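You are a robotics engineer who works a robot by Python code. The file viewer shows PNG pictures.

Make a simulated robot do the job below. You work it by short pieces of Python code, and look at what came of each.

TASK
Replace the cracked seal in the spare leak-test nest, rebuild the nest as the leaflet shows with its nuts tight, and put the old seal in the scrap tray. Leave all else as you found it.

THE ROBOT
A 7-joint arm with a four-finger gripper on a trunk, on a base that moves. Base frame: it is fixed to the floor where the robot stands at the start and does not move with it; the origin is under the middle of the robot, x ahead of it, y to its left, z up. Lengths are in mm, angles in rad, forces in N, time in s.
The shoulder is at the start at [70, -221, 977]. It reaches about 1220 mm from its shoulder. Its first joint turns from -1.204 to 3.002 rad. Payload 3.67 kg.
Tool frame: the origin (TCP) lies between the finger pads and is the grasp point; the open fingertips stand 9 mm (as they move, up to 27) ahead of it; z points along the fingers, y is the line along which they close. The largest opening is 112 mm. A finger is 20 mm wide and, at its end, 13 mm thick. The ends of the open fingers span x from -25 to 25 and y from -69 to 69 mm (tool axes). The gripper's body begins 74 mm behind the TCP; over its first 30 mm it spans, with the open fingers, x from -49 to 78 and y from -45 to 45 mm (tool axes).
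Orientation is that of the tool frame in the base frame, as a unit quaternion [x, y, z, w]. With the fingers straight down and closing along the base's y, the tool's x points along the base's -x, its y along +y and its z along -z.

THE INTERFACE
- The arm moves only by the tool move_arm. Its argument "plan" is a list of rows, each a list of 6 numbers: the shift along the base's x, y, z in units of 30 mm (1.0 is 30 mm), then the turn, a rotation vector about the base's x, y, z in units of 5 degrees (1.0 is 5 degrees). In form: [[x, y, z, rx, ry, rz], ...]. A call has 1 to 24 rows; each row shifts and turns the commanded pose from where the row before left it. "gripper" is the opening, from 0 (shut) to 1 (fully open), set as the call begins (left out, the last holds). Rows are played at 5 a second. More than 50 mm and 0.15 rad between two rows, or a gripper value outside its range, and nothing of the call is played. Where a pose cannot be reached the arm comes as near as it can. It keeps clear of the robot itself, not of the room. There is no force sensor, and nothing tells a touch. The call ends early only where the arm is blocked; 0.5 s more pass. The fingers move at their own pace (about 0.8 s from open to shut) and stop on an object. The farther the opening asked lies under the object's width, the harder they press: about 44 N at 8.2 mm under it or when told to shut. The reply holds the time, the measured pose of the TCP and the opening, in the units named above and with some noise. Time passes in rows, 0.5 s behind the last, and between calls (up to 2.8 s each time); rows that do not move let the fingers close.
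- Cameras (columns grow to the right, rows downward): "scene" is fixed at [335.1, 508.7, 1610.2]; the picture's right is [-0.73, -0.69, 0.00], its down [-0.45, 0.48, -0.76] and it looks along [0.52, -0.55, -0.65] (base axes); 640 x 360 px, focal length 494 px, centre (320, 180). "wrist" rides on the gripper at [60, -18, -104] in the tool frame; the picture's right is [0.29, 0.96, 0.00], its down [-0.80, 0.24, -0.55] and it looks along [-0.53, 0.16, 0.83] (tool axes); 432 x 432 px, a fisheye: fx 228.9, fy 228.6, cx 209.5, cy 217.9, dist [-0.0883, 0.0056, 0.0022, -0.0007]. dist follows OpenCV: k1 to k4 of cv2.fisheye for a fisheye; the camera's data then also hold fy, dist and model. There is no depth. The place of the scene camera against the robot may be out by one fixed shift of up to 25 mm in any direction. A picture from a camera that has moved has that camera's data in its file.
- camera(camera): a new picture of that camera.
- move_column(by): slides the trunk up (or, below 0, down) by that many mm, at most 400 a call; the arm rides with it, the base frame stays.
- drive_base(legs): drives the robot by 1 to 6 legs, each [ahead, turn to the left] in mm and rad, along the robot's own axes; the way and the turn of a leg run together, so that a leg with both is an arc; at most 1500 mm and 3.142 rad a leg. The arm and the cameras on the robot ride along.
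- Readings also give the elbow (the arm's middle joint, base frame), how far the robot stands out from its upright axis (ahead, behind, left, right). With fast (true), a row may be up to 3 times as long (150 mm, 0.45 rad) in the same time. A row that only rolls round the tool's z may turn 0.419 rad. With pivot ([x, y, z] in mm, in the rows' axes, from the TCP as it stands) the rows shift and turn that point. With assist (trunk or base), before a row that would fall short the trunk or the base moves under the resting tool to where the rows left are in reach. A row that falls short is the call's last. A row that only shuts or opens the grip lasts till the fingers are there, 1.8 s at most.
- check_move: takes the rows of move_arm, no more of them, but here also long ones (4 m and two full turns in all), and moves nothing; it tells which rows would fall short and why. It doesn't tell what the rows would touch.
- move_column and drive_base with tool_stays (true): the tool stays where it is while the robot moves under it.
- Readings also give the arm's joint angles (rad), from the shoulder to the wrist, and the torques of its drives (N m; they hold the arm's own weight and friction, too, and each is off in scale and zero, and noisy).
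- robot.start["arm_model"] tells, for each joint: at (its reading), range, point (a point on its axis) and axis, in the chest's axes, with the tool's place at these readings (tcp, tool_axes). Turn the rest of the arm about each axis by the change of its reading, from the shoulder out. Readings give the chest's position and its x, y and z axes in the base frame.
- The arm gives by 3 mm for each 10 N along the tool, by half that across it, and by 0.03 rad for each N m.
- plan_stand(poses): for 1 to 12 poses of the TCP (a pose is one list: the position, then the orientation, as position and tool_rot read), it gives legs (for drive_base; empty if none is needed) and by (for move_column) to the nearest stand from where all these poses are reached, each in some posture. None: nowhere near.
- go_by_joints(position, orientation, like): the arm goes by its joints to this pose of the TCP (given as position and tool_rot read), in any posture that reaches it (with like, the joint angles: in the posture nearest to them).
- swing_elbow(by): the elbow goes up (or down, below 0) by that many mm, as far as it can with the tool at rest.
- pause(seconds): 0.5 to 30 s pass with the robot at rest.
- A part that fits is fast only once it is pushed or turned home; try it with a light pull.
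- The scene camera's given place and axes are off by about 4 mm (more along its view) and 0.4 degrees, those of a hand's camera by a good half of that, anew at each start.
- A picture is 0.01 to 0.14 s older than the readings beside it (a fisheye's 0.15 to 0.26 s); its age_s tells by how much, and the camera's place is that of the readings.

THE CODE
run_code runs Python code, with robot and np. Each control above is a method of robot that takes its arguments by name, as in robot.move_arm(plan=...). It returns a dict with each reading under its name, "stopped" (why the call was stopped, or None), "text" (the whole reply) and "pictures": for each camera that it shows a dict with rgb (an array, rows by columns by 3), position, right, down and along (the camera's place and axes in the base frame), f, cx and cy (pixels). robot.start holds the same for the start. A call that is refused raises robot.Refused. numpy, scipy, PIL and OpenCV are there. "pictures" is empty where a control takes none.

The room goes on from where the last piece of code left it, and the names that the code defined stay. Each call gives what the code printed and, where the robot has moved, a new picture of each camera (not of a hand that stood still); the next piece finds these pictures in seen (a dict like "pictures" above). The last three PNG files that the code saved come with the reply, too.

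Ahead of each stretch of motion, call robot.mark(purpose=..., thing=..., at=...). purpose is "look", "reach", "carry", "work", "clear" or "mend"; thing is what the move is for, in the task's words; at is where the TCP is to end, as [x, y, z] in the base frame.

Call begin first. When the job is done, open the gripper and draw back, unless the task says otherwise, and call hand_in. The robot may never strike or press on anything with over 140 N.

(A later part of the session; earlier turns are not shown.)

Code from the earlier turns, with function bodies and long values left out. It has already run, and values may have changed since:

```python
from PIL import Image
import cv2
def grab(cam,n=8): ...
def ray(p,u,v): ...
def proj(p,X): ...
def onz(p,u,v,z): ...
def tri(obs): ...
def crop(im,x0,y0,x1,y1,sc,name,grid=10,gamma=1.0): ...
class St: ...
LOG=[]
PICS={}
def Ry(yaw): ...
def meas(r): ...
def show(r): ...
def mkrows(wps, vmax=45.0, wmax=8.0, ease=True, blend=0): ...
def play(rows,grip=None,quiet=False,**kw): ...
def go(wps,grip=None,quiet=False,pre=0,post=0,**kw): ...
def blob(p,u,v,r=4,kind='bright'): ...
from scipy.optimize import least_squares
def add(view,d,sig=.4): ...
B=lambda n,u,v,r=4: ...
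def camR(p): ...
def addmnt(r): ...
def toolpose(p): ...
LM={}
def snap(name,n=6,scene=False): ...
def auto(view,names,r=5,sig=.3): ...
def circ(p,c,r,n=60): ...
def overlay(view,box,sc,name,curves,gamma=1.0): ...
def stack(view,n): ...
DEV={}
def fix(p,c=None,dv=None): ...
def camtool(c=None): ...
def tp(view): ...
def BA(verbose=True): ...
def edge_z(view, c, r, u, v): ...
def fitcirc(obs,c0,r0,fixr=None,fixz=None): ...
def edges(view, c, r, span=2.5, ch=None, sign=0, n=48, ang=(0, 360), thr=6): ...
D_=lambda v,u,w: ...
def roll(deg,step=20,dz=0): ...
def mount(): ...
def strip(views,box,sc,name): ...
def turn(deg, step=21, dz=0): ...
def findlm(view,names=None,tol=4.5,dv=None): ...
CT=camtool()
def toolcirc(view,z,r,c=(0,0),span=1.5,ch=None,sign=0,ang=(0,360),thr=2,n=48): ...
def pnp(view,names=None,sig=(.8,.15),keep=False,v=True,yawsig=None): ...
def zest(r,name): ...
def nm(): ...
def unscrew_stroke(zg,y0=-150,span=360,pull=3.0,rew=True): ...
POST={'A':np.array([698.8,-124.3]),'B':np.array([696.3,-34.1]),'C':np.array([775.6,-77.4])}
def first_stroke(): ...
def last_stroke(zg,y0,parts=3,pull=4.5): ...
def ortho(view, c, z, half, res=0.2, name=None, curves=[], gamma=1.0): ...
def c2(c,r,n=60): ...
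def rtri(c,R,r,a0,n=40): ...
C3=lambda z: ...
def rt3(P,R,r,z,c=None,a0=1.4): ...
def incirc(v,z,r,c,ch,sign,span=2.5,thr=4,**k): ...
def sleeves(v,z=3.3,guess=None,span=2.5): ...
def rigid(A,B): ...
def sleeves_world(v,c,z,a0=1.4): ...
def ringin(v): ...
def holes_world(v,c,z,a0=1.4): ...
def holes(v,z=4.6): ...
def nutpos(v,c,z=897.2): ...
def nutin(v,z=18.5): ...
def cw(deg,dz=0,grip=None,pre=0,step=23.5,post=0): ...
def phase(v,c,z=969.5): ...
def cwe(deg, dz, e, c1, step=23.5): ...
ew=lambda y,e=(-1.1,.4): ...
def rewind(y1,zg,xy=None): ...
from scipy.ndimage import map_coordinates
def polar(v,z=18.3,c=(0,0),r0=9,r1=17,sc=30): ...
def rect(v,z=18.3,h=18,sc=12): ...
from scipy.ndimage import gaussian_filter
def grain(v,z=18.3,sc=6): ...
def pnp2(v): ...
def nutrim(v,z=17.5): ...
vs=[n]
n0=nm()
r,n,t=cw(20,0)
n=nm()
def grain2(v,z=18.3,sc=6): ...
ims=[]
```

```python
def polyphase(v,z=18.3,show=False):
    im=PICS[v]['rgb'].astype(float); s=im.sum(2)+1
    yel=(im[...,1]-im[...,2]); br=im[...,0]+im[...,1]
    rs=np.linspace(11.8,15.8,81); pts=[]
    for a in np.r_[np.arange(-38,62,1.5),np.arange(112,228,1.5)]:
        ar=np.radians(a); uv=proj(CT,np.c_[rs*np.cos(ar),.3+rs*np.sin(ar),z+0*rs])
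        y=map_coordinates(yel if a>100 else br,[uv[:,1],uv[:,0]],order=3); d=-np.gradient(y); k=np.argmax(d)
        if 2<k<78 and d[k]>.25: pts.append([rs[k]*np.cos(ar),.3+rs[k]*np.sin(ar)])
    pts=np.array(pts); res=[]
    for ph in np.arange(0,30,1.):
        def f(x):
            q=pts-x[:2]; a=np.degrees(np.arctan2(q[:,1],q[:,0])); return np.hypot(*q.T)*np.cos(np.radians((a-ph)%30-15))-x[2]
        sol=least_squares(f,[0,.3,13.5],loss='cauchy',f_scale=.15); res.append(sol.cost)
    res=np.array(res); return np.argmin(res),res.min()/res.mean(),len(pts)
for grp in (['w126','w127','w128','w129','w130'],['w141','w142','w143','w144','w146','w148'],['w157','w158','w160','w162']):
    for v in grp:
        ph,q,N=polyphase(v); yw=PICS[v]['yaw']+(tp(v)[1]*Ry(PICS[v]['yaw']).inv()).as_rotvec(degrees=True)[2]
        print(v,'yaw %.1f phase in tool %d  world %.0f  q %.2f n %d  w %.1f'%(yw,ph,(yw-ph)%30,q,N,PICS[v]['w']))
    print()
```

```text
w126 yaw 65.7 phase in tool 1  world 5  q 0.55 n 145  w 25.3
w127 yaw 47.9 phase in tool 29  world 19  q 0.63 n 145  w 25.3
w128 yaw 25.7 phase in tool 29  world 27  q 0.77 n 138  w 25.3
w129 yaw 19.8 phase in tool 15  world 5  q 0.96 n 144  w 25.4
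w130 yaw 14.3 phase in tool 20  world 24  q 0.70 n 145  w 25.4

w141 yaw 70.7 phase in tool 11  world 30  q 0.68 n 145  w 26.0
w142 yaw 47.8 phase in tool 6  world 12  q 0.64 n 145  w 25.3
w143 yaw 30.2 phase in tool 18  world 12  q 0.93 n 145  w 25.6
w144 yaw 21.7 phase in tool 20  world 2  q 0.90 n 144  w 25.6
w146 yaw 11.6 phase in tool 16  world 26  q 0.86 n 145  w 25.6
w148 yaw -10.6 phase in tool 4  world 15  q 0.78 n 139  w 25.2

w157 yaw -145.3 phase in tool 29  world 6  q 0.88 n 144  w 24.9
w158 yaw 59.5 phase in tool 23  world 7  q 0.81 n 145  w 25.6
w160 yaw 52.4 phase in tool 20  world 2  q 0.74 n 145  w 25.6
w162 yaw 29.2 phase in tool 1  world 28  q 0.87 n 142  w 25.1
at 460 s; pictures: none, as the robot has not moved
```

```python
def yawof(v): return PICS[v]['yaw']+(tp(v)[1]*Ry(PICS[v]['yaw']).inv()).as_rotvec(degrees=True)[2]
vs=[]
for i in range(3):
    r=play([[0,0,0,0,0,-4]]); n=nm(); snap(n,10); pnp2(n); vs.append(n)
    ph,q,N=polyphase(n); yw=yawof(n); print('   >> yaw %.1f phase in tool %d  world %.0f  q %.2f'%(yw,ph,(yw-ph)%30,q))
Image.fromarray(np.concatenate([rect(v,18.3,18,10) for v in ['w162']+vs],1)).save('a.png')
```

```text
t 460.4 cmd [ 698.1 -124.8  986.8] yaw 7.0 dp [0.  0.5 1.4] drot [ 0.48 -0.32  0.57] w 25.1 q7 0.632 tq [35.27, -4.09, 11.64, -8.1, 1.09, -1.09, 0.31] 
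w163 tool(cam) [ 699.48 -124.1   987.29] -cmd [1.38 0.7  0.49] rot [ 0.37 -0.22  0.63]
w163 [ 699.54 -124.16  987.52] [ 0.06 -0.07  0.23 -0.07 -0.09  3.65] 8
   >> yaw 11.3 phase in tool 16  world 25  q 0.84
t 461.1 cmd [ 698.1 -124.8  986.8] yaw -13.0 dp [0.1 0.7 1.2] drot [0.   0.   0.71] w 25.3 q7 0.92 tq [35.73, -2.13, 10.77, -9.64, 0.94, -1.01, 0.44] 
w164 tool(cam) [ 699.62 -124.03  988.76] -cmd [1.52 0.77 1.96] rot [-0.02  0.03  0.78]
w164 [ 699.06 -124.34  987.31] [-0.56 -0.31 -1.46  0.13 -0.07  1.28] 8
   >> yaw -10.9 phase in tool 22  world 27  q 0.90
t 461.7 cmd [ 698.1 -124.8  986.8] yaw -33.0 dp [0.  0.8 1.1] drot [ 0.19 -0.18  0.59] w 25.3 q7 1.203 tq [35.54, -1.08, 10.52, -11.27, 0.81, -0.36, 0.54] 
w165 tool(cam) [ 699.14 -122.86  987.74] -cmd [1.04 1.94 0.94] rot [ 0.1  -0.25  0.69]
w165 [ 699.06 -124.54  987.11] [-0.08 -1.68 -0.63  0.17  0.01  6.1 ] 10
   >> yaw -26.2 phase in tool 17  world 17  q 0.81
at 462 s; pictures: scene, wrist, a.png
```

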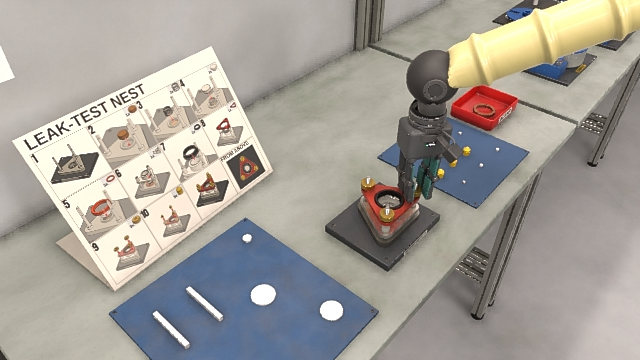

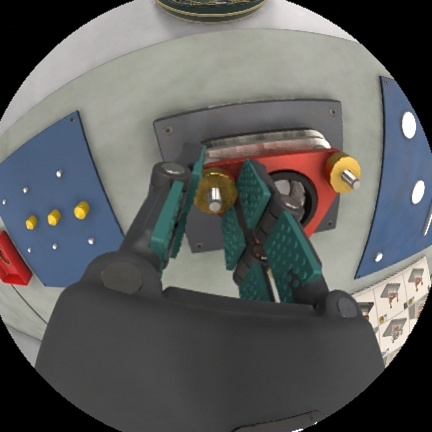

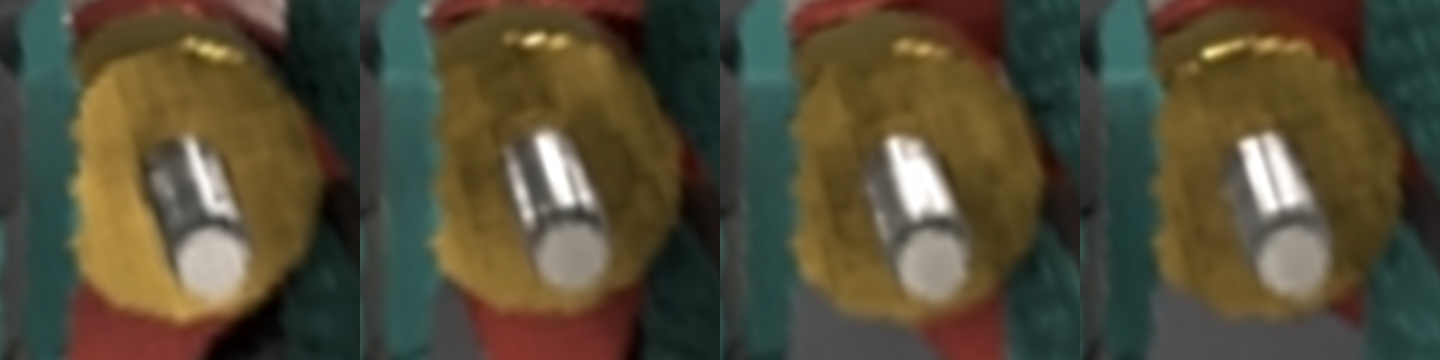

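```python
robot.mark(purpose='clear',thing='nut on the right post',at=[698.1,-124.8,1024])
go((698.3,-124.8,1024,-33),grip=34,pre=1,vmax=25)
robot.mark(purpose='reach',thing='yellow cap',at=[729.5,-284.5,912])
go([(706,-165,1032,-24),(729.3,-284.5,985,0),(729.3,-284.5,940,0)],blend=35,post=2)
n=nm(); snap(n,6); t,R=tp(n)
def cappos(v,c,z=898.5):
    x,e=fitcirc([(v,edges(v,[*c[:2],z],8,3,ch=(1,1,0),sign=-1,thr=6))],[*c[:2],z],8,fixz=z); return x,e
print(cappos(n,(730,-284)))
for v in ['w5','w6','w10','w15']: print(v,PICS[v]['cmd'],PICS[v]['yaw'],PICS[v]['w'],tp(v)[0])
strip([n,'w5','w6'],(160,130,270,240),4,'a.png')
```

```text
t 463.2 cmd [ 698.3 -124.8 1024. ] yaw -33.0 dp [-0.9  1.2 -0.9] drot [ 0.15 -0.28 -0.35] w 34.5 q7 1.196 tq [36.05, -0.27, 9.9, -12.41, 0.09, -0.06, -0.04] 
t 465.2 cmd [ 729.3 -284.5  940. ] yaw -0.0 dp [ 0.3  2.5 -0.5] drot [ 0.34  0.   -0.34] w 34.5 q7 0.565 tq [37.28, -11.55, 14.45, -9.82, 0.2, 0.01, 0.03] 
w166 tool(cam) [ 730.17 -282.55  938.63] -cmd [ 0.87  1.95 -1.37] rot [ 0.31 -0.03 -0.25]
(array([ 730.38, -284.21,  898.5 ,    8.18]), np.float64(1.19609621303982))
w5 [ 698.5 -125.7 1001.5] 0.0 11.6 [ 699.44 -124.38 1001.39]
w6 [ 697.3 -126.5 1030. ] 0.0 11.6 [ 698.69 -124.6  1029.65]
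w10 [ 695.3  -33.  1001.2] 0.0 11.4 [ 696.65  -33.94 1000.73]
w15 [ 773.89  -77.14 1001.8 ] 0.0 11.7 [ 776.11  -77.37 1000.86]
at 465 s; pictures: scene, wrist, a.png
```

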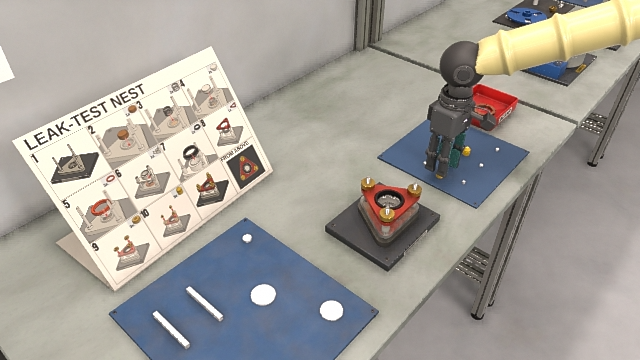

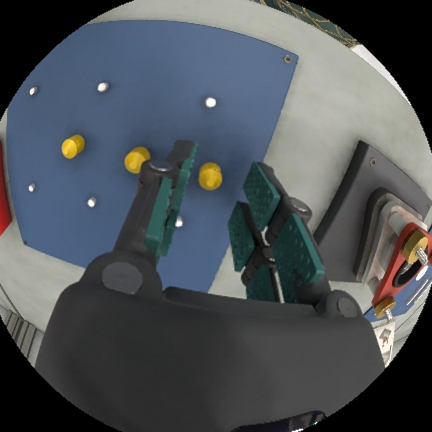

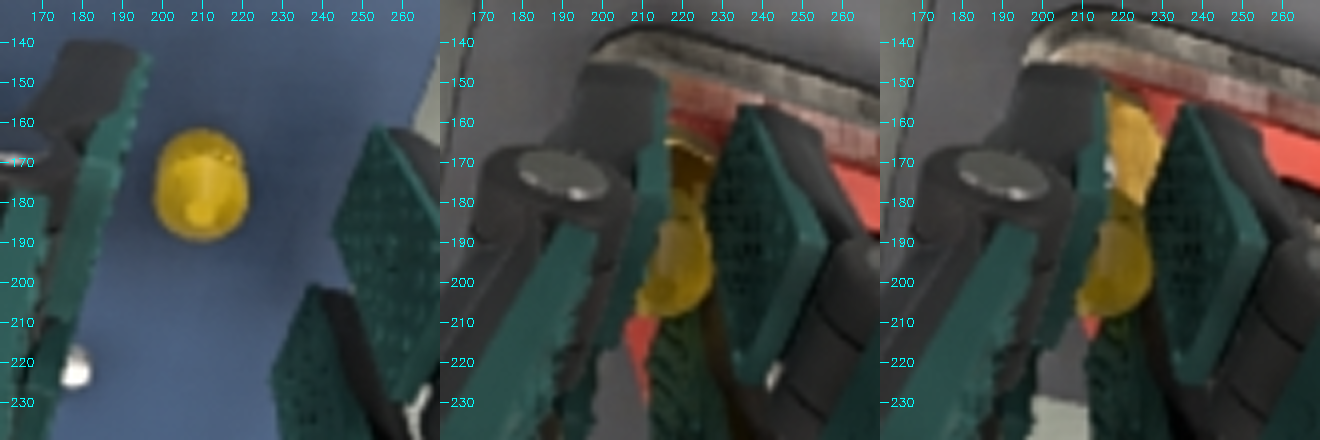

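```python
go((729.5,-285.8,912.0,0),vmax=15)
play([[0]*6]*3,grip=5)
n=nm(); snap(n,6)
strip([n,'w5','w6'],(185,150,255,220),6,'a.png')
for v in [n,'w5','w6','w10','w15']:
    print(v,toolcirc(v,13.2,8,(0,0),2,(1,0,-1),-1,ang=(140,230),thr=2))
```

```text
t 466.2 cmd [ 729.5 -285.8  912. ] yaw 0.0 dp [-1.3  3.2  1.2] drot [ 0.23  0.11 -0.23] w 34.5 q7 0.581 tq [35.75, -10.93, 13.91, -8.65, 0.16, 0.42, -0.05] 
t 467.3 cmd [ 729.5 -285.8  912. ] yaw 0.0 dp [-2.1  1.7  1.4] drot [ 0.23  0.   -0.23] w 11.6 q7 0.581 tq [35.34, -10.39, 13.62, -8.15, 0.09, -0.03, -0.04] 
w167 tool(cam) [ 728.23 -285.25  913.69] -cmd [-1.27  0.55  1.69] rot [ 0.25 -0.2  -0.14]
w167 (array([-2.72,  1.32,  4.43]), 27)
w5 (array([ 9453.69, -4118.7 , 10319.46]), 10)
w6 (array([-5.54,  1.6 ,  2.83]), 18)
w10 (array([-3.47,  1.68,  4.55]), 27)
w15 (array([-2.98,  1.85,  4.8 ]), 26)
at 467 s; pictures: scene, wrist, a.png
```

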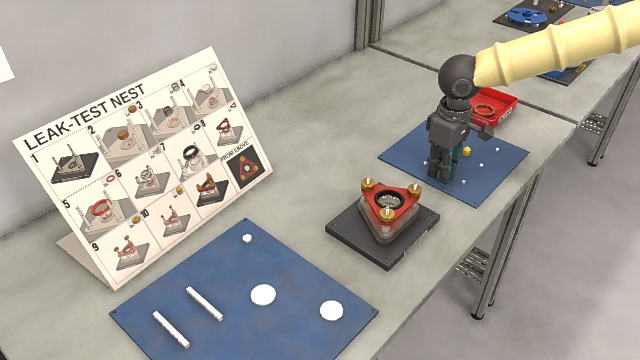

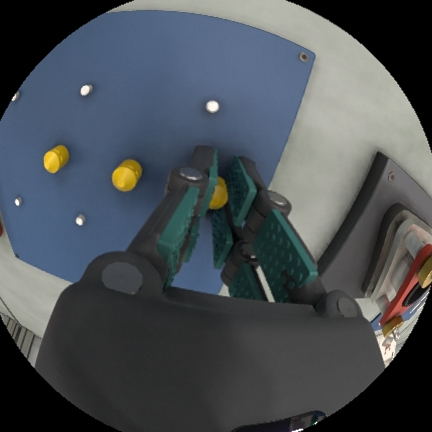

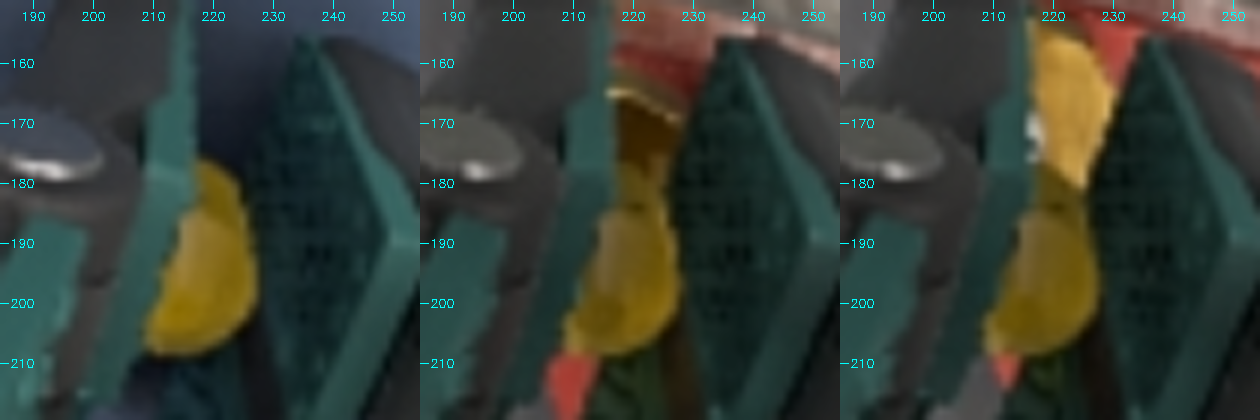

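```python
robot.mark(purpose='carry',thing='yellow cap',at=[699.3,-124.3,1001])
go([(729.5,-285.8,975,0),(712,-200,1035,0),(699.0,-125.2,1035,0),(699.0,-125.2,1018,0)],blend=30,post=3)
n=nm(); snap(n,6); t,R=pnp(n); print('err',np.r_[POST['A']+[.5,0]]-t[:2]); print('post in tool',R.inv().apply(np.r_[POST['A'],984.4]-t))
t5,R5=tp('w5'); print(R5.inv().apply(np.r_[POST['A'],984.4]-t5))
strip([n,'w167','w6'],(185,150,255,220),6,'a.png')
```

```text
t 469.4 cmd [ 699.  -125.2 1018. ] yaw 0.0 dp [1.6 1.  1.5] drot [ 0.23  0.   -0.23] w 11.6 q7 0.723 tq [35.93, -2.21, 13.05, -11.82, 0.18, -0.12, 0.05] 
w168 tool(cam) [ 701.03 -124.09 1019.19] -cmd [2.03 1.11 1.19] rot [ 0.22 -0.11 -0.32]
w168 pnp [ 700.18 -123.25 1018.69] -cmd [1.18 1.95 0.69] rot [ 0.26 -0.03 -0.22] dev [-0.85  0.84 -0.5   0.04  0.08  0.1 ] n 10 rms 0.10
err [-0.88 -1.05]
post in tool [ 1.39 -1.2  34.28]
[ 0.53  0.04 16.99]
at 469 s; pictures: scene, wrist, a.png
```

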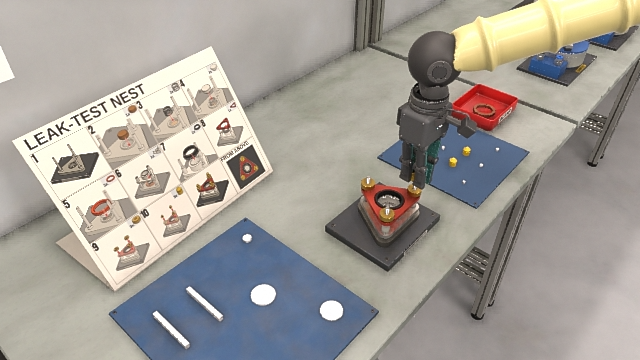

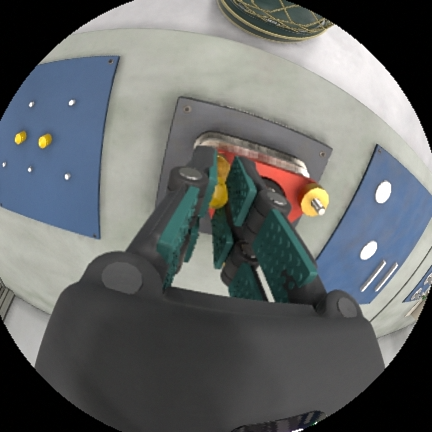

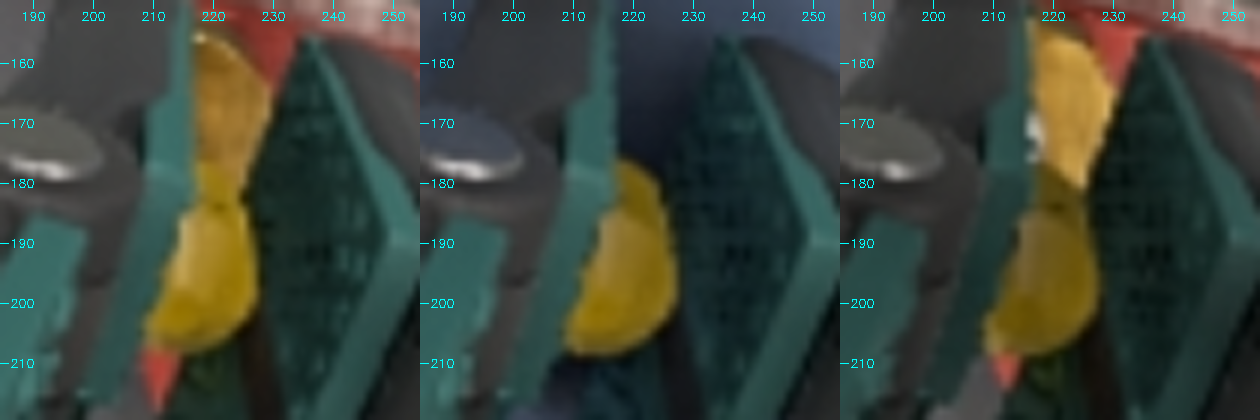

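```python
rows=mkrows([(698.1,-126.4,1013.5,0)],vmax=5)+[[0,0,-2.5/30,0,0,0]]*3+[[0]*6]*2
play(rows)
n=nm(); snap(n,6); t,R=pnp(n); print('post in tool',R.inv().apply(np.r_[POST['A'],984.4]-t))
strip([n,'w168','w5'],(185,150,255,220),6,'a.png')
```

```text
t 470.9 cmd [ 698.1 -126.4 1006. ] yaw 0.0 dp [ 0.1  1.3 -0.4] drot [ 0.23  0.   -0.23] w 11.6 q7 0.728 tq [36.17, -3.3, 11.84, -11.57, -0.19, -0.25, 0.05] 
w169 tool(cam) [ 699.31 -125.   1005.71] -cmd [ 1.21  1.4  -0.29] rot [ 0.29 -0.11 -0.25]
w169 pnp [ 698.72 -124.99 1006.19] -cmd [0.62 1.41 0.19] rot [ 0.32 -0.11 -0.22] dev [-0.59  0.    0.47  0.03 -0.    0.02] n 9 rms 0.08
post in tool [-0.04  0.57 21.79]
at 471 s; pictures: scene, wrist, a.png
```

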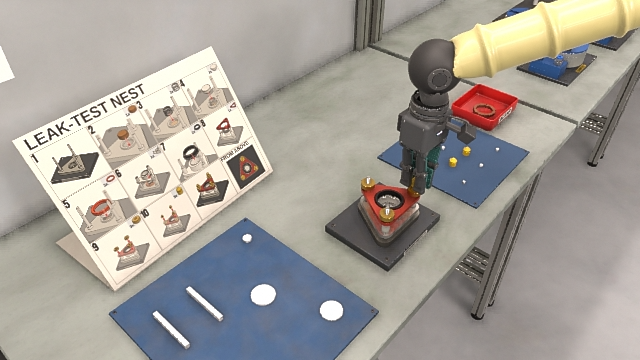

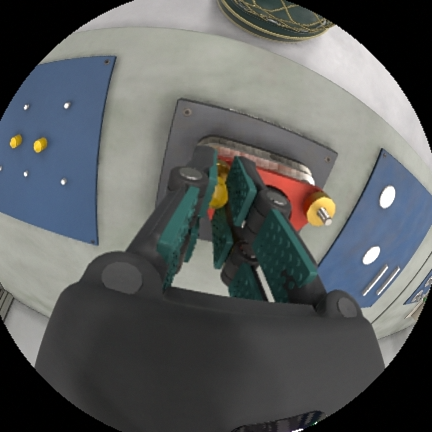

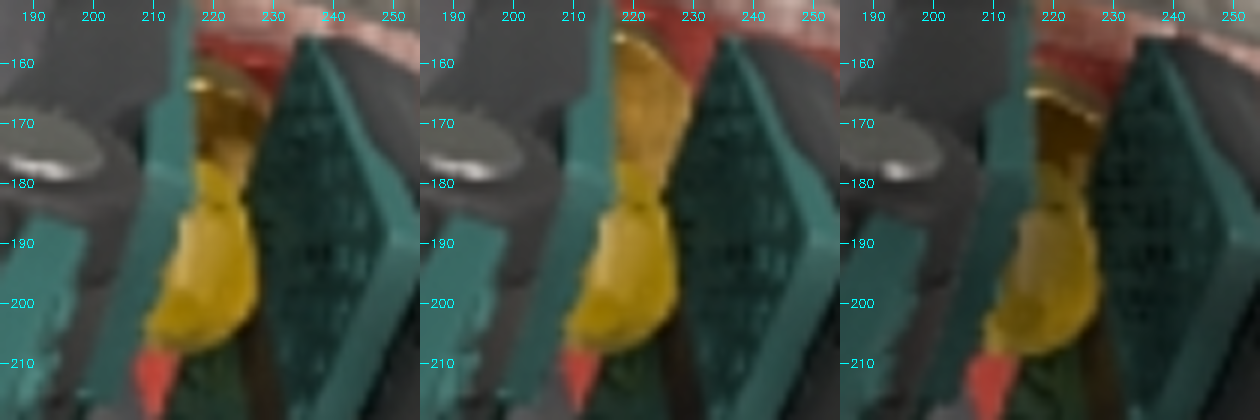

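```python
robot.mark(purpose='work',thing='yellow cap',at=[699.3,-124.3,1001])
go((698.3,-126.2,995.5,0),vmax=4,post=2)
n=nm(); snap(n,6); t,R=pnp(n); print('post in tool',R.inv().apply(np.r_[POST['A'],984.4]-t))
strip([n,'w169','w5'],(185,150,255,220),6,'a.png')
```

```text
t 472.2 cmd [ 698.3 -126.2  995.5] yaw 0.0 dp [-0.6  1.7  7.8] drot [ 0.34 -0.57 -0.23] w 11.6 q7 0.73 tq [26.2, -3.03, 7.34, -4.19, 0.22, -1.08, -0.04] 
w170 tool(cam) [ 699.28 -124.03 1002.98] -cmd [0.98 2.17 7.48] rot [ 0.41 -0.42 -0.29]
w170 pnp [ 698.95 -124.34 1002.35] -cmd [0.65 1.86 6.85] rot [ 0.35 -0.47 -0.25] dev [-0.33 -0.31 -0.63 -0.06 -0.05  0.04] n 9 rms 0.10
post in tool [ 0.3  -0.07 17.94]
at 472 s; pictures: scene, wrist, a.png
```

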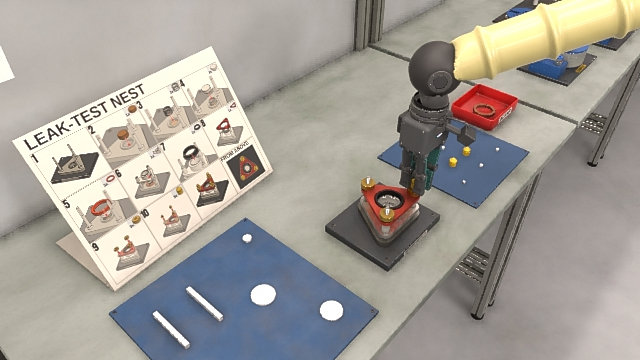

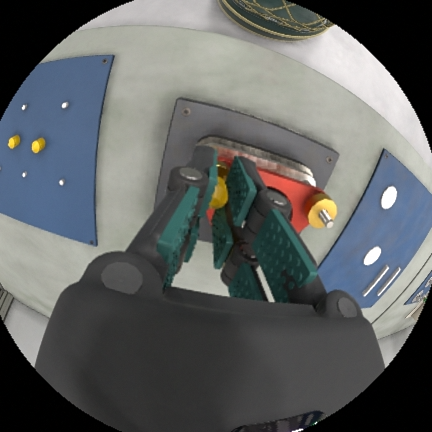

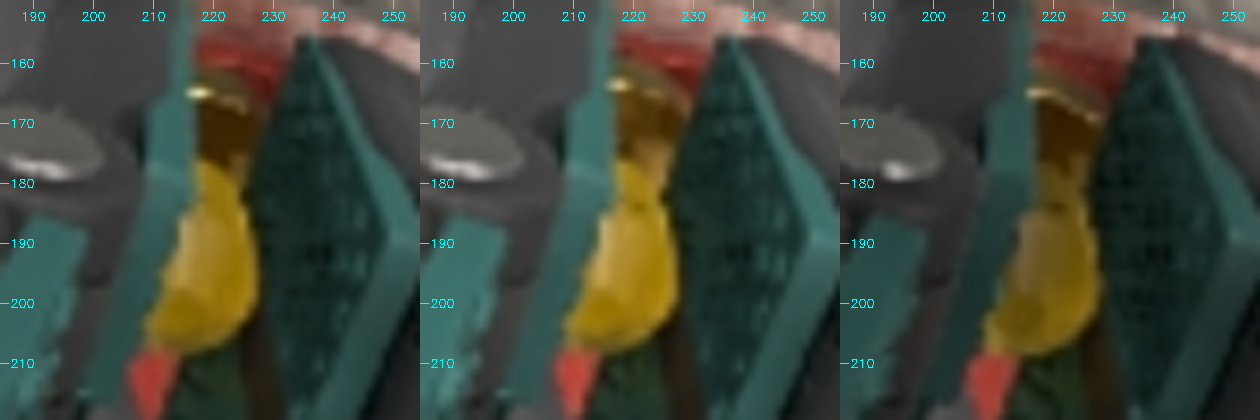

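```python
def capedge(v):
    im=PICS[v]['rgb'].astype(float); g=(im[...,1]-im[...,2]); out=[]
    for x in (214,215,216,217,218,219,220,221,222):
        ys=np.linspace(202,213,111); y=map_coordinates(g,[ys,x+0*ys],order=3); d=-np.gradient(y); out.append(ys[np.argmax(d)])
    return np.array(out)
for v in ['w5','w6','w10','w15','w167','w168','w169','w170']:
    e=capedge(v); print(v,e.round(1),'mean %.2f'%e.mean(),tp(v)[0])
print(proj(CT,[[-7.7,2,13.2],[-7.7,2,14.2],[-6.7,2,13.2]]))
i=[k for k,l in enumerate(LOG) if abs(l[0][2]-1001.5)<.01][0]
for l in LOG[i-1:i+22]: print(l[0],l[2]['position'],l[2]['grip_width'],l[2]['joint torques'])
strip(['w170','w5','w10','w15'],(200,170,236,215),10,'a.png')
```

```text
w5 [208.4 208.9 208.7 208.5 208.5 208.3 207.5 207.2 206.7] mean 208.08 [ 699.44 -124.38 1001.39]
w6 [209.2 208.5 208.5 208.6 208.5 208.1 208.2 206.9 205.8] mean 208.03 [ 698.69 -124.6  1029.65]
w10 [209.7 209.8 210.1 209.4 208.9 208.9 208.4 207.7 207.3] mean 208.91 [ 696.65  -33.94 1000.73]
w15 [209.6 209.7 210.1 209.2 208.9 208.5 208.3 207.9 207.1] mean 208.81 [ 776.11  -77.37 1000.86]
w167 [208.5 208.4 208.4 208.2 208.  206.9 206.8 206.5 205.6] mean 207.48 [ 728.23 -285.25  913.69]
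w168 [205.3 205.6 204.7 208.2 207.1 207.2 206.7 206.3 205.5] mean 206.29 [ 700.18 -123.25 1018.69]
w169 [205.7 205.7 204.7 207.8 207.5 207.3 206.8 206.4 205.6] mean 206.39 [ 698.72 -124.99 1006.19]
w170 [206.8 208.4 207.7 208.1 207.4 207.3 207.  206.5 205.6] mean 207.20 [ 698.95 -124.34 1002.35]
[[212.63 209.52]
 [212.61 208.65]
 [213.12 208.16]]
[ 700.  -124.8 1002. ] [700.1, -123.5, 1001.8] 35.6 [33.36, 10.74, -2.11, -13.59, 0.08, 0.01, 0.0]
[ 698.5 -125.7 1001.5] [697.0, -124.5, 1001.4] 11.6 [33.22, 10.28, -3.13, -14.65, -0.18, 0.96, -0.03]
[ 697.3 -126.5 1030. ] [698.7, -125.5, 1029.7] 11.6 [32.32, 10.63, -1.44, -14.02, 0.07, -0.08, -0.01]
[ 730. -282.  918.] [728.4, -285.1, 918.3] 11.6 [38.03, 0.32, 0.42, -12.53, 0.12, 0.11, -0.01]
[ 730.  -282.   910.5] [730.3, -284.7, 912.3] 11.6 [35.0, 1.13, 0.36, -11.38, 0.3, 0.26, -0.04]
[ 730. -282.  940.] [729.7, -284.6, 941.1] 33.5 [36.57, 0.56, -0.47, -12.92, 0.1, 0.04, 0.02]
[ 695.   -33.5 1020. ] [695.1, -35.3, 1019.9] 33.5 [32.22, 13.68, 0.15, -14.05, 0.17, 0.08, 0.01]
[ 695.3  -33.  1001.2] [695.5, -32.5, 1000.2] 33.5 [32.99, 14.21, -0.34, -13.75, 0.07, 0.1, -0.04]
[ 695.3  -33.  1001.2] [695.1, -35.1, 1001.5] 11.4 [32.92, 12.64, 2.87, -13.68, 1.47, 0.09, -0.08]
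[ 695.3  -33.  1028. ] [696.3, -33.3, 1029.1] 11.4 [32.31, 14.55, -0.94, -14.49, 0.12, -0.1, 0.0]
[ 730. -340.  917.] [729.7, -339.6, 918.4] 11.4 [38.06, -4.75, 3.7, -13.0, 0.15, -0.11, -0.04]
[ 730. -340.  910.] [730.2, -339.0, 911.3] 11.4 [33.69, -3.45, 2.87, -11.6, 0.12, 0.45, -0.05]
[ 730. -340.  945.] [731.0, -338.9, 946.8] 33.5 [36.13, -5.65, 3.39, -13.96, 0.09, -0.17, 0.07]
[ 775.5  -79.2 1020. ] [775.8, -79.5, 1018.7] 33.5 [39.02, 11.05, 0.36, -14.91, 0.14, 0.19, 0.02]
[ 773.89  -77.14 1001.8 ] [773.0, -76.5, 1002.0] 33.5 [39.18, 10.7, 0.13, -14.27, 0.13, 0.14, 0.07]
[ 773.89  -77.14 1001.8 ] [775.2, -77.7, 1000.3] 11.7 [40.28, 10.97, 2.1, -14.94, 0.68, -0.36, -0.01]
[ 773.89  -77.14 1028.  ] [773.8, -76.2, 1028.9] 11.7 [39.11, 11.55, 0.67, -14.77, 0.07, -0.13, 0.04]
[ 730. -398.  917.] [729.9, -397.7, 916.6] 11.7 [37.89, -8.41, 3.66, -13.26, 0.09, -0.16, 0.06]
[ 730.  -398.   909.7] [729.9, -396.8, 912.6] 11.7 [31.7, -6.51, 3.23, -10.04, -0.03, 0.18, 0.06]
[ 730. -398.  942.] [729.3, -396.9, 942.5] 41.7 [36.3, -7.91, 4.2, -14.16, 0.07, 0.02, 0.07]
[ 697.4 -123.9 1014. ] [697.5, -123.2, 1014.4] 41.7 [33.1, 10.84, -0.96, -13.68, 0.02, 0.01, -0.03]
[ 697.4 -124.8  987.7] [696.5, -125.0, 988.5] 41.7 [33.32, 10.69, -0.79, -13.68, 0.16, 0.02, -0.09]
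[ 697.4 -124.8  987.7] [697.4, -125.3, 988.5] 25.4 [31.56, 8.92, -1.52, -11.46, -0.27, -0.84, 0.08]
at 472 s; pictures: a.png
```

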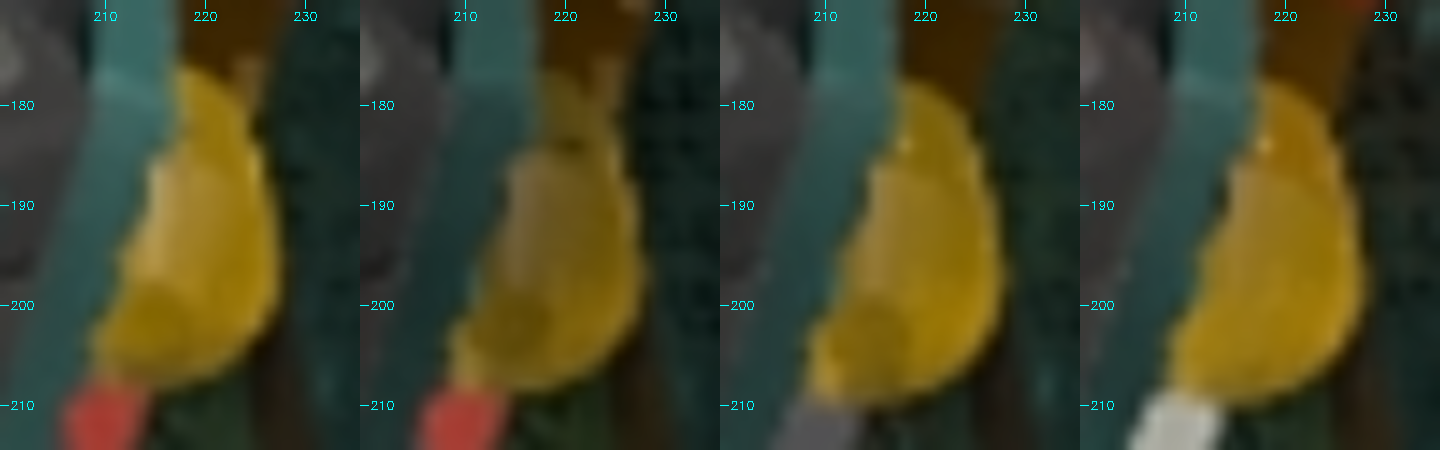

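```python
go((698.3,-126.0,1004.2,0),vmax=5,post=2)
n=nm(); snap(n,6); t,R=pnp(n); print('edge %.2f'%capedge(n).mean(),'cap height eq',t[2]+(capedge(n).mean()-208.08)/.87)
```

```text
t 473.3 cmd [ 698.3 -126.  1004.2] yaw 0.0 dp [-0.5  1.6 -0.8] drot [ 0.23 -0.11 -0.34] w 11.6 q7 0.728 tq [37.18, -1.88, 13.71, -11.92, 0.56, -0.4, 0.01] 
w171 tool(cam) [ 699.12 -124.03 1003.97] -cmd [ 0.82  1.97 -0.23] rot [ 0.29 -0.07 -0.18]
w171 pnp [ 699.05 -124.24 1002.43] -cmd [ 0.75  1.76 -1.77] rot [ 0.27 -0.13 -0.26] dev [-0.07 -0.21 -1.54 -0.01 -0.05 -0.07] n 9 rms 0.08
edge 206.69 cap height eq 1000.8262198094504
at 473 s; pictures: scene, wrist
```

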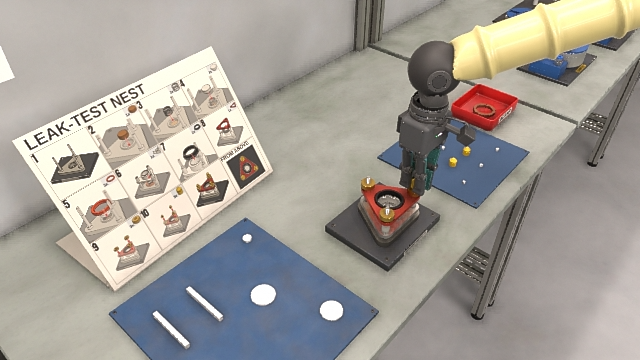

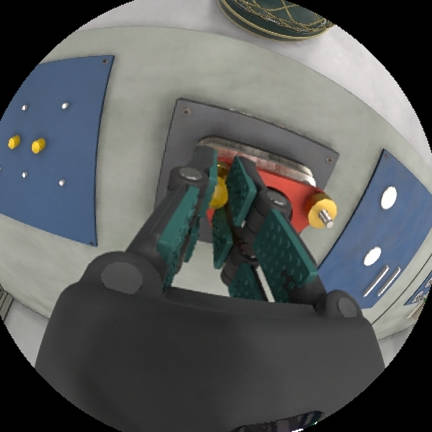

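```python
robot.mark(purpose='clear',thing='yellow cap on the right stud',at=[698.3,-126,1030])
go((698.3,-126.0,1030,0),grip=34,pre=2,vmax=25)
robot.mark(purpose='reach',thing='second yellow cap',at=[730.8,-340.5,912])
go([(706,-175,1036,0),(730.8,-340.8,990,0),(730.8,-340.8,940,0)],blend=35,post=2)
n=nm(); snap(n,6); t,R=tp(n); x,e=cappos(n,(731.5,-339.3)); print(x,e,'cap - tool',x[:2]-t[:2])
strip([n,'w166'],(160,130,270,240),4,'a.png')
```

```text
t 475.1 cmd [ 698.3 -126.  1030. ] yaw 0.0 dp [-0.8 -0.4  0.6] drot [-0.    0.23 -0.23] w 33.4 q7 0.716 tq [35.1, -2.89, 12.55, -11.6, 0.18, 0.0, -0.08] 
t 477.0 cmd [ 730.8 -340.8  940. ] yaw 0.0 dp [-1.4 -0.4  0.2] drot [ 0.   -0.11 -0.34] w 33.4 q7 0.504 tq [36.52, -15.18, 14.16, -8.98, 0.08, 0.18, 0.1] 
w172 tool(cam) [ 730.15 -341.    938.71] -cmd [-0.65 -0.2  -1.29] rot [-0.04 -0.03 -0.26]
[ 731.52 -338.89  898.5     8.17] 0.6876441473690781 cap - tool [1.36 2.11]
at 477 s; pictures: scene, wrist, a.png
```

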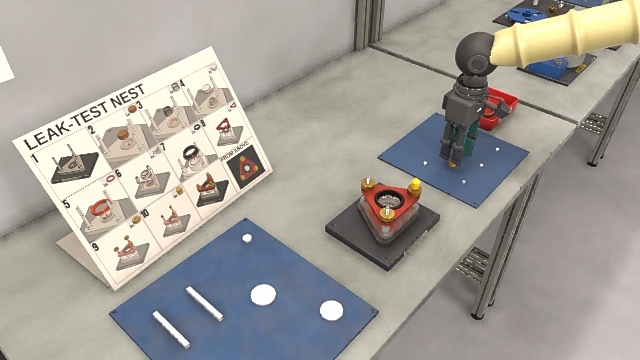

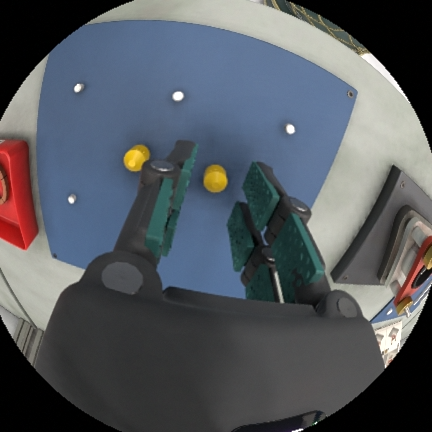

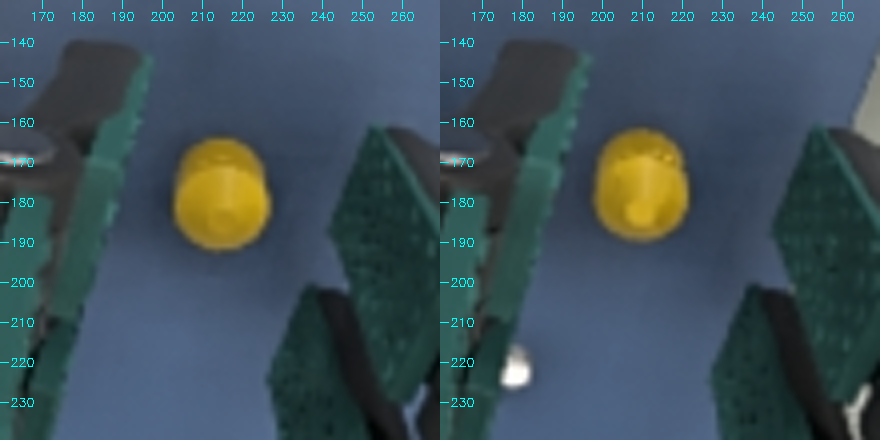

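```python
go((732.0,-338.9,912.6,0),vmax=15)
r=play([[0]*6]*3,grip=5)
n=nm(); snap(n,6); v0=n; print('edge %.2f'%capedge(n).mean())
if 11<r['grip_width']<12.2:
    robot.mark(purpose='carry',thing='second yellow cap',at=[696.8,-34.1,1001])
    go([(732,-338.9,985,0),(715,-230,1042,0),(696.0,-35.2,1042,0),(696.0,-35.2,1019,0)],blend=30,post=3)
    n=nm(); snap(n,6); t,R=pnp(n); print('post in tool',R.inv().apply(np.r_[POST['B'],984.4]-t)); print('edge %.2f'%capedge(n).mean())
strip([v0,n,'w168'],(185,150,255,220),6,'a.png')
```

```text
t 477.9 cmd [ 732.  -338.9  912.6] yaw 0.0 dp [-0.3 -0.1  0.8] drot [ 0.   -0.11 -0.34] w 33.4 q7 0.513 tq [34.25, -15.11, 14.01, -8.23, 0.32, 0.25, -0.06] 
t 479.5 cmd [ 732.  -338.9  912.6] yaw 0.0 dp [-0.7 -0.4  0.7] drot [ 0.11  0.   -0.34] w 11.7 q7 0.511 tq [35.8, -13.61, 14.73, -8.35, 0.25, -0.03, -0.02] 
w173 tool(cam) [ 731.15 -338.12  911.68] -cmd [-0.85  0.78 -0.92] rot [ 0.19  0.07 -0.19]
edge 207.49
t 482.2 cmd [ 696.   -35.2 1019. ] yaw 0.0 dp [ 0.  -0.3 -0.9] drot [ 0.11  0.   -0.34] w 11.7 q7 0.798 tq [37.01, 3.01, 12.32, -12.08, 0.22, -0.06, 0.04] 
w174 tool(cam) [ 697.86  -36.44 1018.88] -cmd [ 1.86 -1.24 -0.12] rot [ 0.15 -0.03 -0.24]
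w174 pnp [ 696.9   -35.65 1018.96] -cmd [ 0.9  -0.45 -0.04] rot [ 0.27  0.03 -0.22] dev [-0.96  0.79  0.08  0.12  0.06  0.03] n 9 rms 0.19
post in tool [ 0.59  1.39 34.57]
edge 207.39
at 482 s; pictures: scene, wrist, a.png
```

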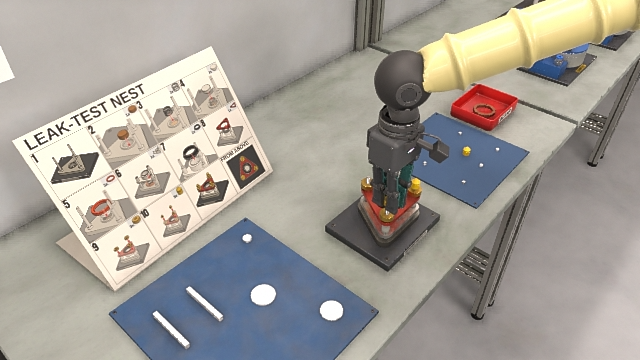

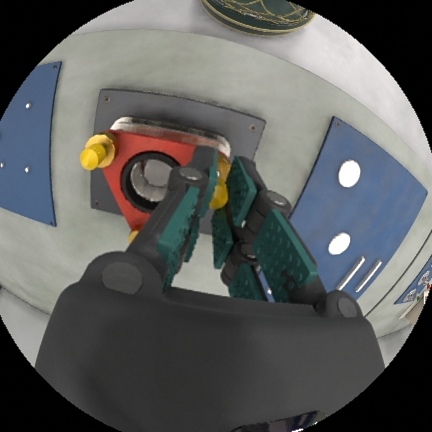

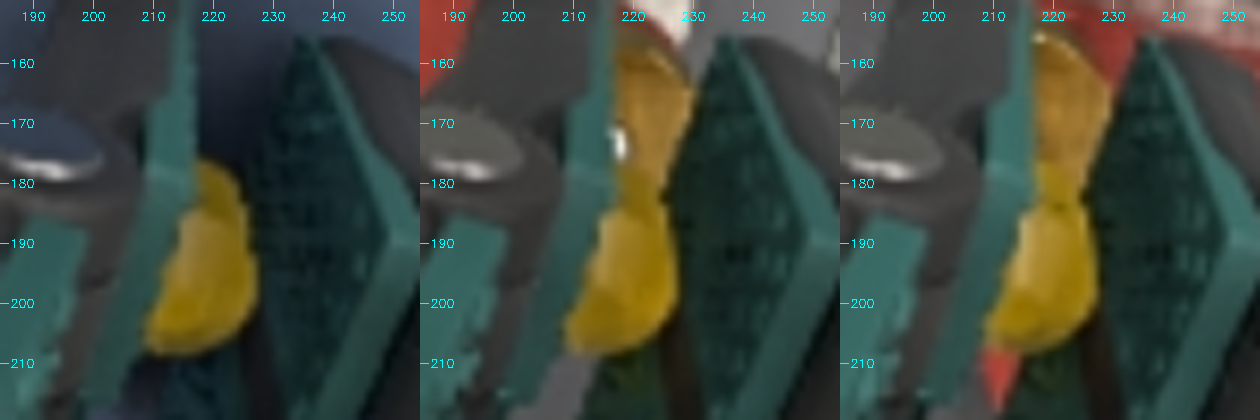

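```python
rows=mkrows([(695.85,-33.8,1013.5,0)],vmax=5)+[[0,0,-2.5/30,0,0,0]]*3+[[0]*6]*1
play(rows)
n=nm(); snap(n,4); v0=n; t,R=pnp(n); p=R.inv().apply(np.r_[POST['B'],984.4]-t); print('post in tool',p)
if t[2]<1007.3 and np.hypot(p[0]-.35,p[1])<1.2:
    robot.mark(purpose='work',thing='second yellow cap',at=[696.8,-34.1,1001])
    go((695.85,-33.9,995.5,0),vmax=4,post=2)
    n=nm(); snap(n,6); t,R=pnp(n); print('edge %.2f'%capedge(n).mean(),'cap height eq',t[2]+(capedge(n).mean()-208.08)/.87)
strip([v0,n,'w10'],(185,150,255,220),6,'a.png')
```

```text
t 483.8 cmd [ 695.85  -33.8  1006.  ] yaw 0.0 dp [ 0.05 -0.7  -0.6 ] drot [ 0.   -0.11 -0.34] w 11.7 q7 0.805 tq [37.23, 1.8, 11.91, -10.71, 0.56, 0.14, 0.05] 
w175 tool(cam) [ 696.6   -33.5  1005.89] -cmd [ 0.75  0.3  -0.11] rot [ 0.1  -0.06 -0.22]
w175 pnp [ 696.28  -33.67 1006.33] -cmd [0.43 0.13 0.33] rot [ 0.1   0.02 -0.23] dev [-0.32 -0.18  0.44 -0.    0.08 -0.01] n 10 rms 0.20
post in tool [-0.03 -0.46 21.93]
t 485.0 cmd [695.85 -33.9  995.5 ] yaw 0.0 dp [ 0.05 -0.8   7.5 ] drot [-0.11 -0.34 -0.34] w 11.7 q7 0.805 tq [26.94, -1.85, 11.32, -4.81, 1.78, 1.03, -0.01] 
w176 tool(cam) [ 696.55  -34.19 1003.09] -cmd [ 0.7  -0.29  7.59] rot [-0.07 -0.3  -0.29]
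w176 pnp [ 696.75  -34.14 1002.53] -cmd [ 0.9  -0.24  7.03] rot [-0.01 -0.3  -0.29] dev [ 0.2   0.04 -0.56  0.07 -0.   -0.  ] n 8 rms 0.14
edge 207.56 cap height eq 1001.9279513166749
at 485 s; pictures: scene, wrist, a.png
```

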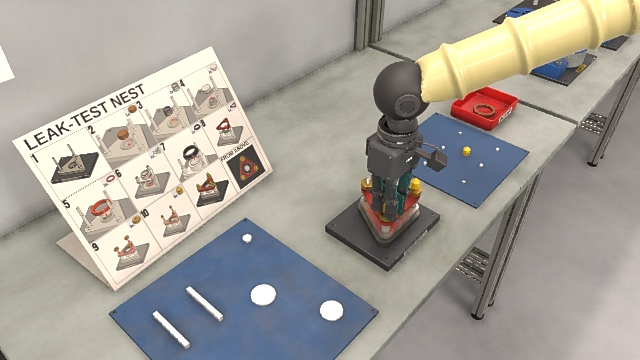

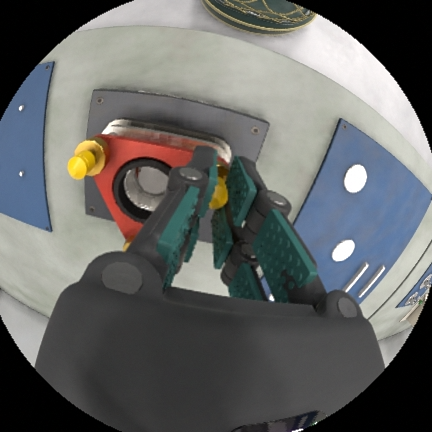

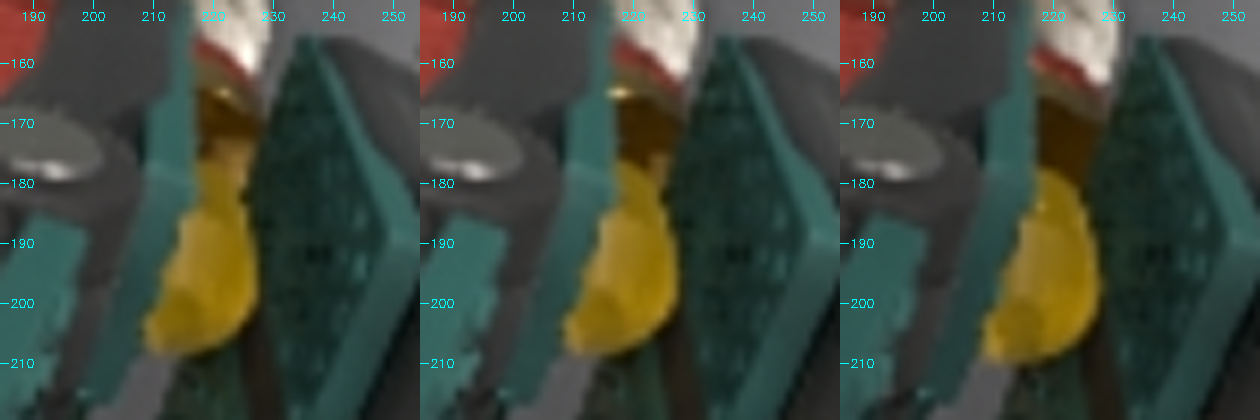

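```python
go((695.85,-33.9,1004.6,0),vmax=5,post=2)
n=nm(); snap(n,6); t,R=pnp(n); print('edge %.2f'%capedge(n).mean(),'cap height eq',t[2]+(capedge(n).mean()-208.08)/.87)
```

```text
t 486.1 cmd [ 695.85  -33.9  1004.6 ] yaw 0.0 dp [ 0.15 -0.8  -1.6 ] drot [-0.23 -0.11 -0.23] w 11.7 q7 0.803 tq [39.37, 1.93, 14.97, -12.5, 1.27, 0.74, -0.01] 
w177 tool(cam) [ 696.82  -34.01 1001.97] -cmd [ 0.97 -0.11 -2.63] rot [-0.23  0.06 -0.33]
w177 pnp [ 696.72  -33.92 1002.42] -cmd [ 0.87 -0.02 -2.18] rot [-0.14  0.02 -0.29] dev [-0.1   0.09  0.46  0.09 -0.04  0.04] n 9 rms 0.12
edge 207.42 cap height eq 1001.6664926462614
at 486 s; pictures: scene, wrist
```

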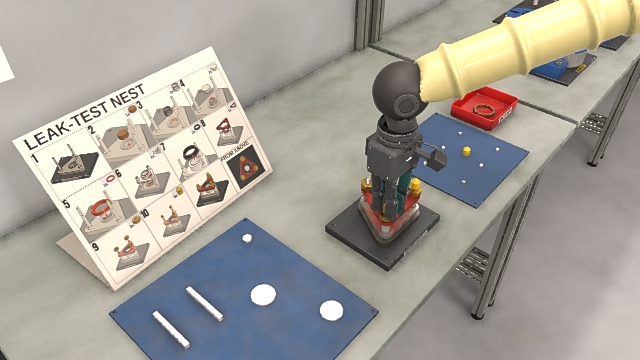

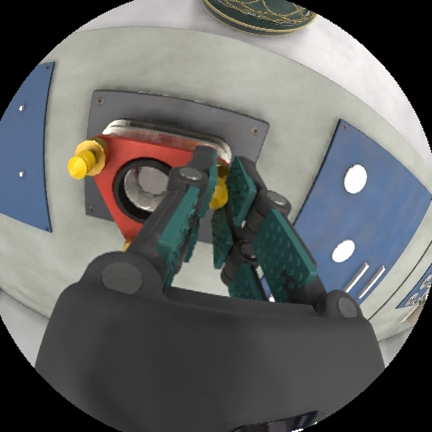

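```python
robot.mark(purpose='clear',thing='yellow cap on the left stud',at=[695.85,-33.9,1036])
go((695.85,-33.9,1036,0),grip=34,pre=2,vmax=28)
robot.mark(purpose='reach',thing='third yellow cap',at=[730.8,-397.3,912.6])
go([(712,-200,1042,0),(730.8,-397.3,990,0),(730.8,-397.3,940,0)],blend=35,post=2)
n=nm(); snap(n,6); t,R=tp(n); x,e=cappos(n,(730.8,-397)); print(x,e,'cap - tool',x[:2]-t[:2])
strip([n,'w172'],(160,130,270,240),4,'a.png')
```

```text
t 488.0 cmd [ 695.85  -33.9  1036.  ] yaw 0.0 dp [-0.15  1.3  -0.3 ] drot [-0.23 -0.   -0.23] w 33.2 q7 0.794 tq [37.52, 2.75, 11.74, -12.21, 0.09, -0.07, -0.04] 
t 491.3 cmd [ 730.8 -397.3  940. ] yaw 0.0 dp [-2.5  1.  -1.9] drot [ 0.    0.   -0.34] w 33.2 q7 0.436 tq [35.88, -16.7, 15.75, -9.65, 0.03, 0.13, 0.05] 
w178 tool(cam) [ 730.06 -396.63  938.17] -cmd [-0.74  0.67 -1.83] rot [ 0.04  0.04 -0.33]
[ 730.6  -398.03  898.5     8.1 ] 0.8782071657706976 cap - tool [ 0.54 -1.41]
at 491 s; pictures: scene, wrist, a.png
```

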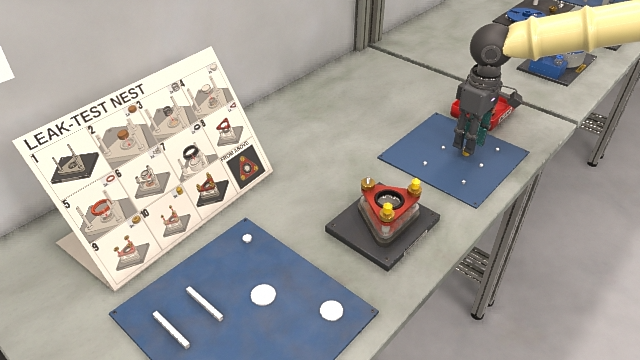

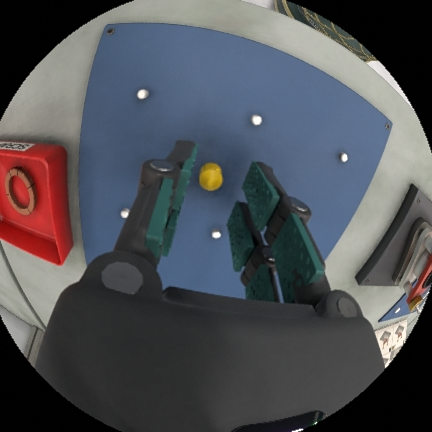

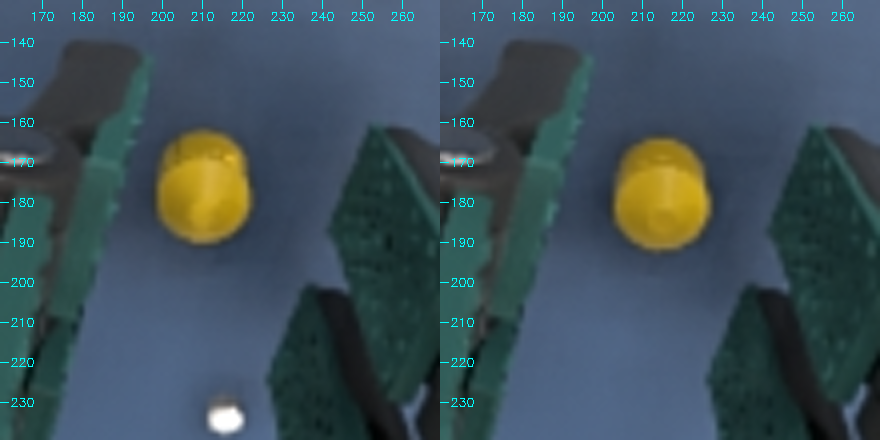

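```python
go((731.3,-398.6,913.0,0),vmax=15)
r=play([[0]*6]*3,grip=5)
n=nm(); snap(n,6); v0=n; print('edge %.2f'%capedge(n).mean())
if 11<r['grip_width']<12.2:
    robot.mark(purpose='carry',thing='third yellow cap',at=[776.1,-77.4,1001])
    go([(731.3,-398.6,985,0),(760,-240,1040,0),(775.4,-77.6,1040,0),(775.4,-77.6,1019,0)],blend=30,post=3)
    n=nm(); snap(n,6); t,R=pnp(n); print('post in tool',R.inv().apply(np.r_[POST['C'],984.4]-t)); print('edge %.2f'%capedge(n).mean())
strip([v0,n,'w174'],(185,150,255,220),6,'a.png')
```

```text
t 492.1 cmd [ 731.3 -398.6  913. ] yaw 0.0 dp [-1.7  0.8  0.5] drot [ 0.    0.   -0.34] w 33.2 q7 0.438 tq [34.62, -16.98, 15.06, -8.25, 0.06, 0.23, 0.02] 
t 493.3 cmd [ 731.3 -398.6  913. ] yaw 0.0 dp [-1.3  1.3  0.1] drot [ 0.11  0.   -0.34] w 11.9 q7 0.436 tq [35.98, -16.95, 15.14, -8.92, 0.12, -0.03, 0.01] 
w179 tool(cam) [ 731.33 -398.07  913.32] -cmd [0.03 0.53 0.32] rot [ 0.12  0.02 -0.41]
edge 207.42
t 496.3 cmd [ 775.4  -77.6 1019. ] yaw 0.0 dp [-1.8 -0.3 -0.1] drot [ 0.11  0.   -0.34] w 11.9 q7 0.681 tq [42.05, 0.92, 11.92, -12.97, 0.14, 0.17, 0.02] 
w180 tool(cam) [ 773.79  -77.97 1019.15] -cmd [-1.61 -0.37  0.15] rot [ 0.17 -0.09 -0.31]
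w180 pnp [ 774.19  -77.11 1019.24] -cmd [-1.21  0.49  0.24] rot [ 0.2  -0.04 -0.26] dev [0.4  0.86 0.09 0.03 0.05 0.05] n 9 rms 0.13
post in tool [-1.39 -0.4  34.84]
edge 207.22
at 496 s; pictures: scene, wrist, a.png
```

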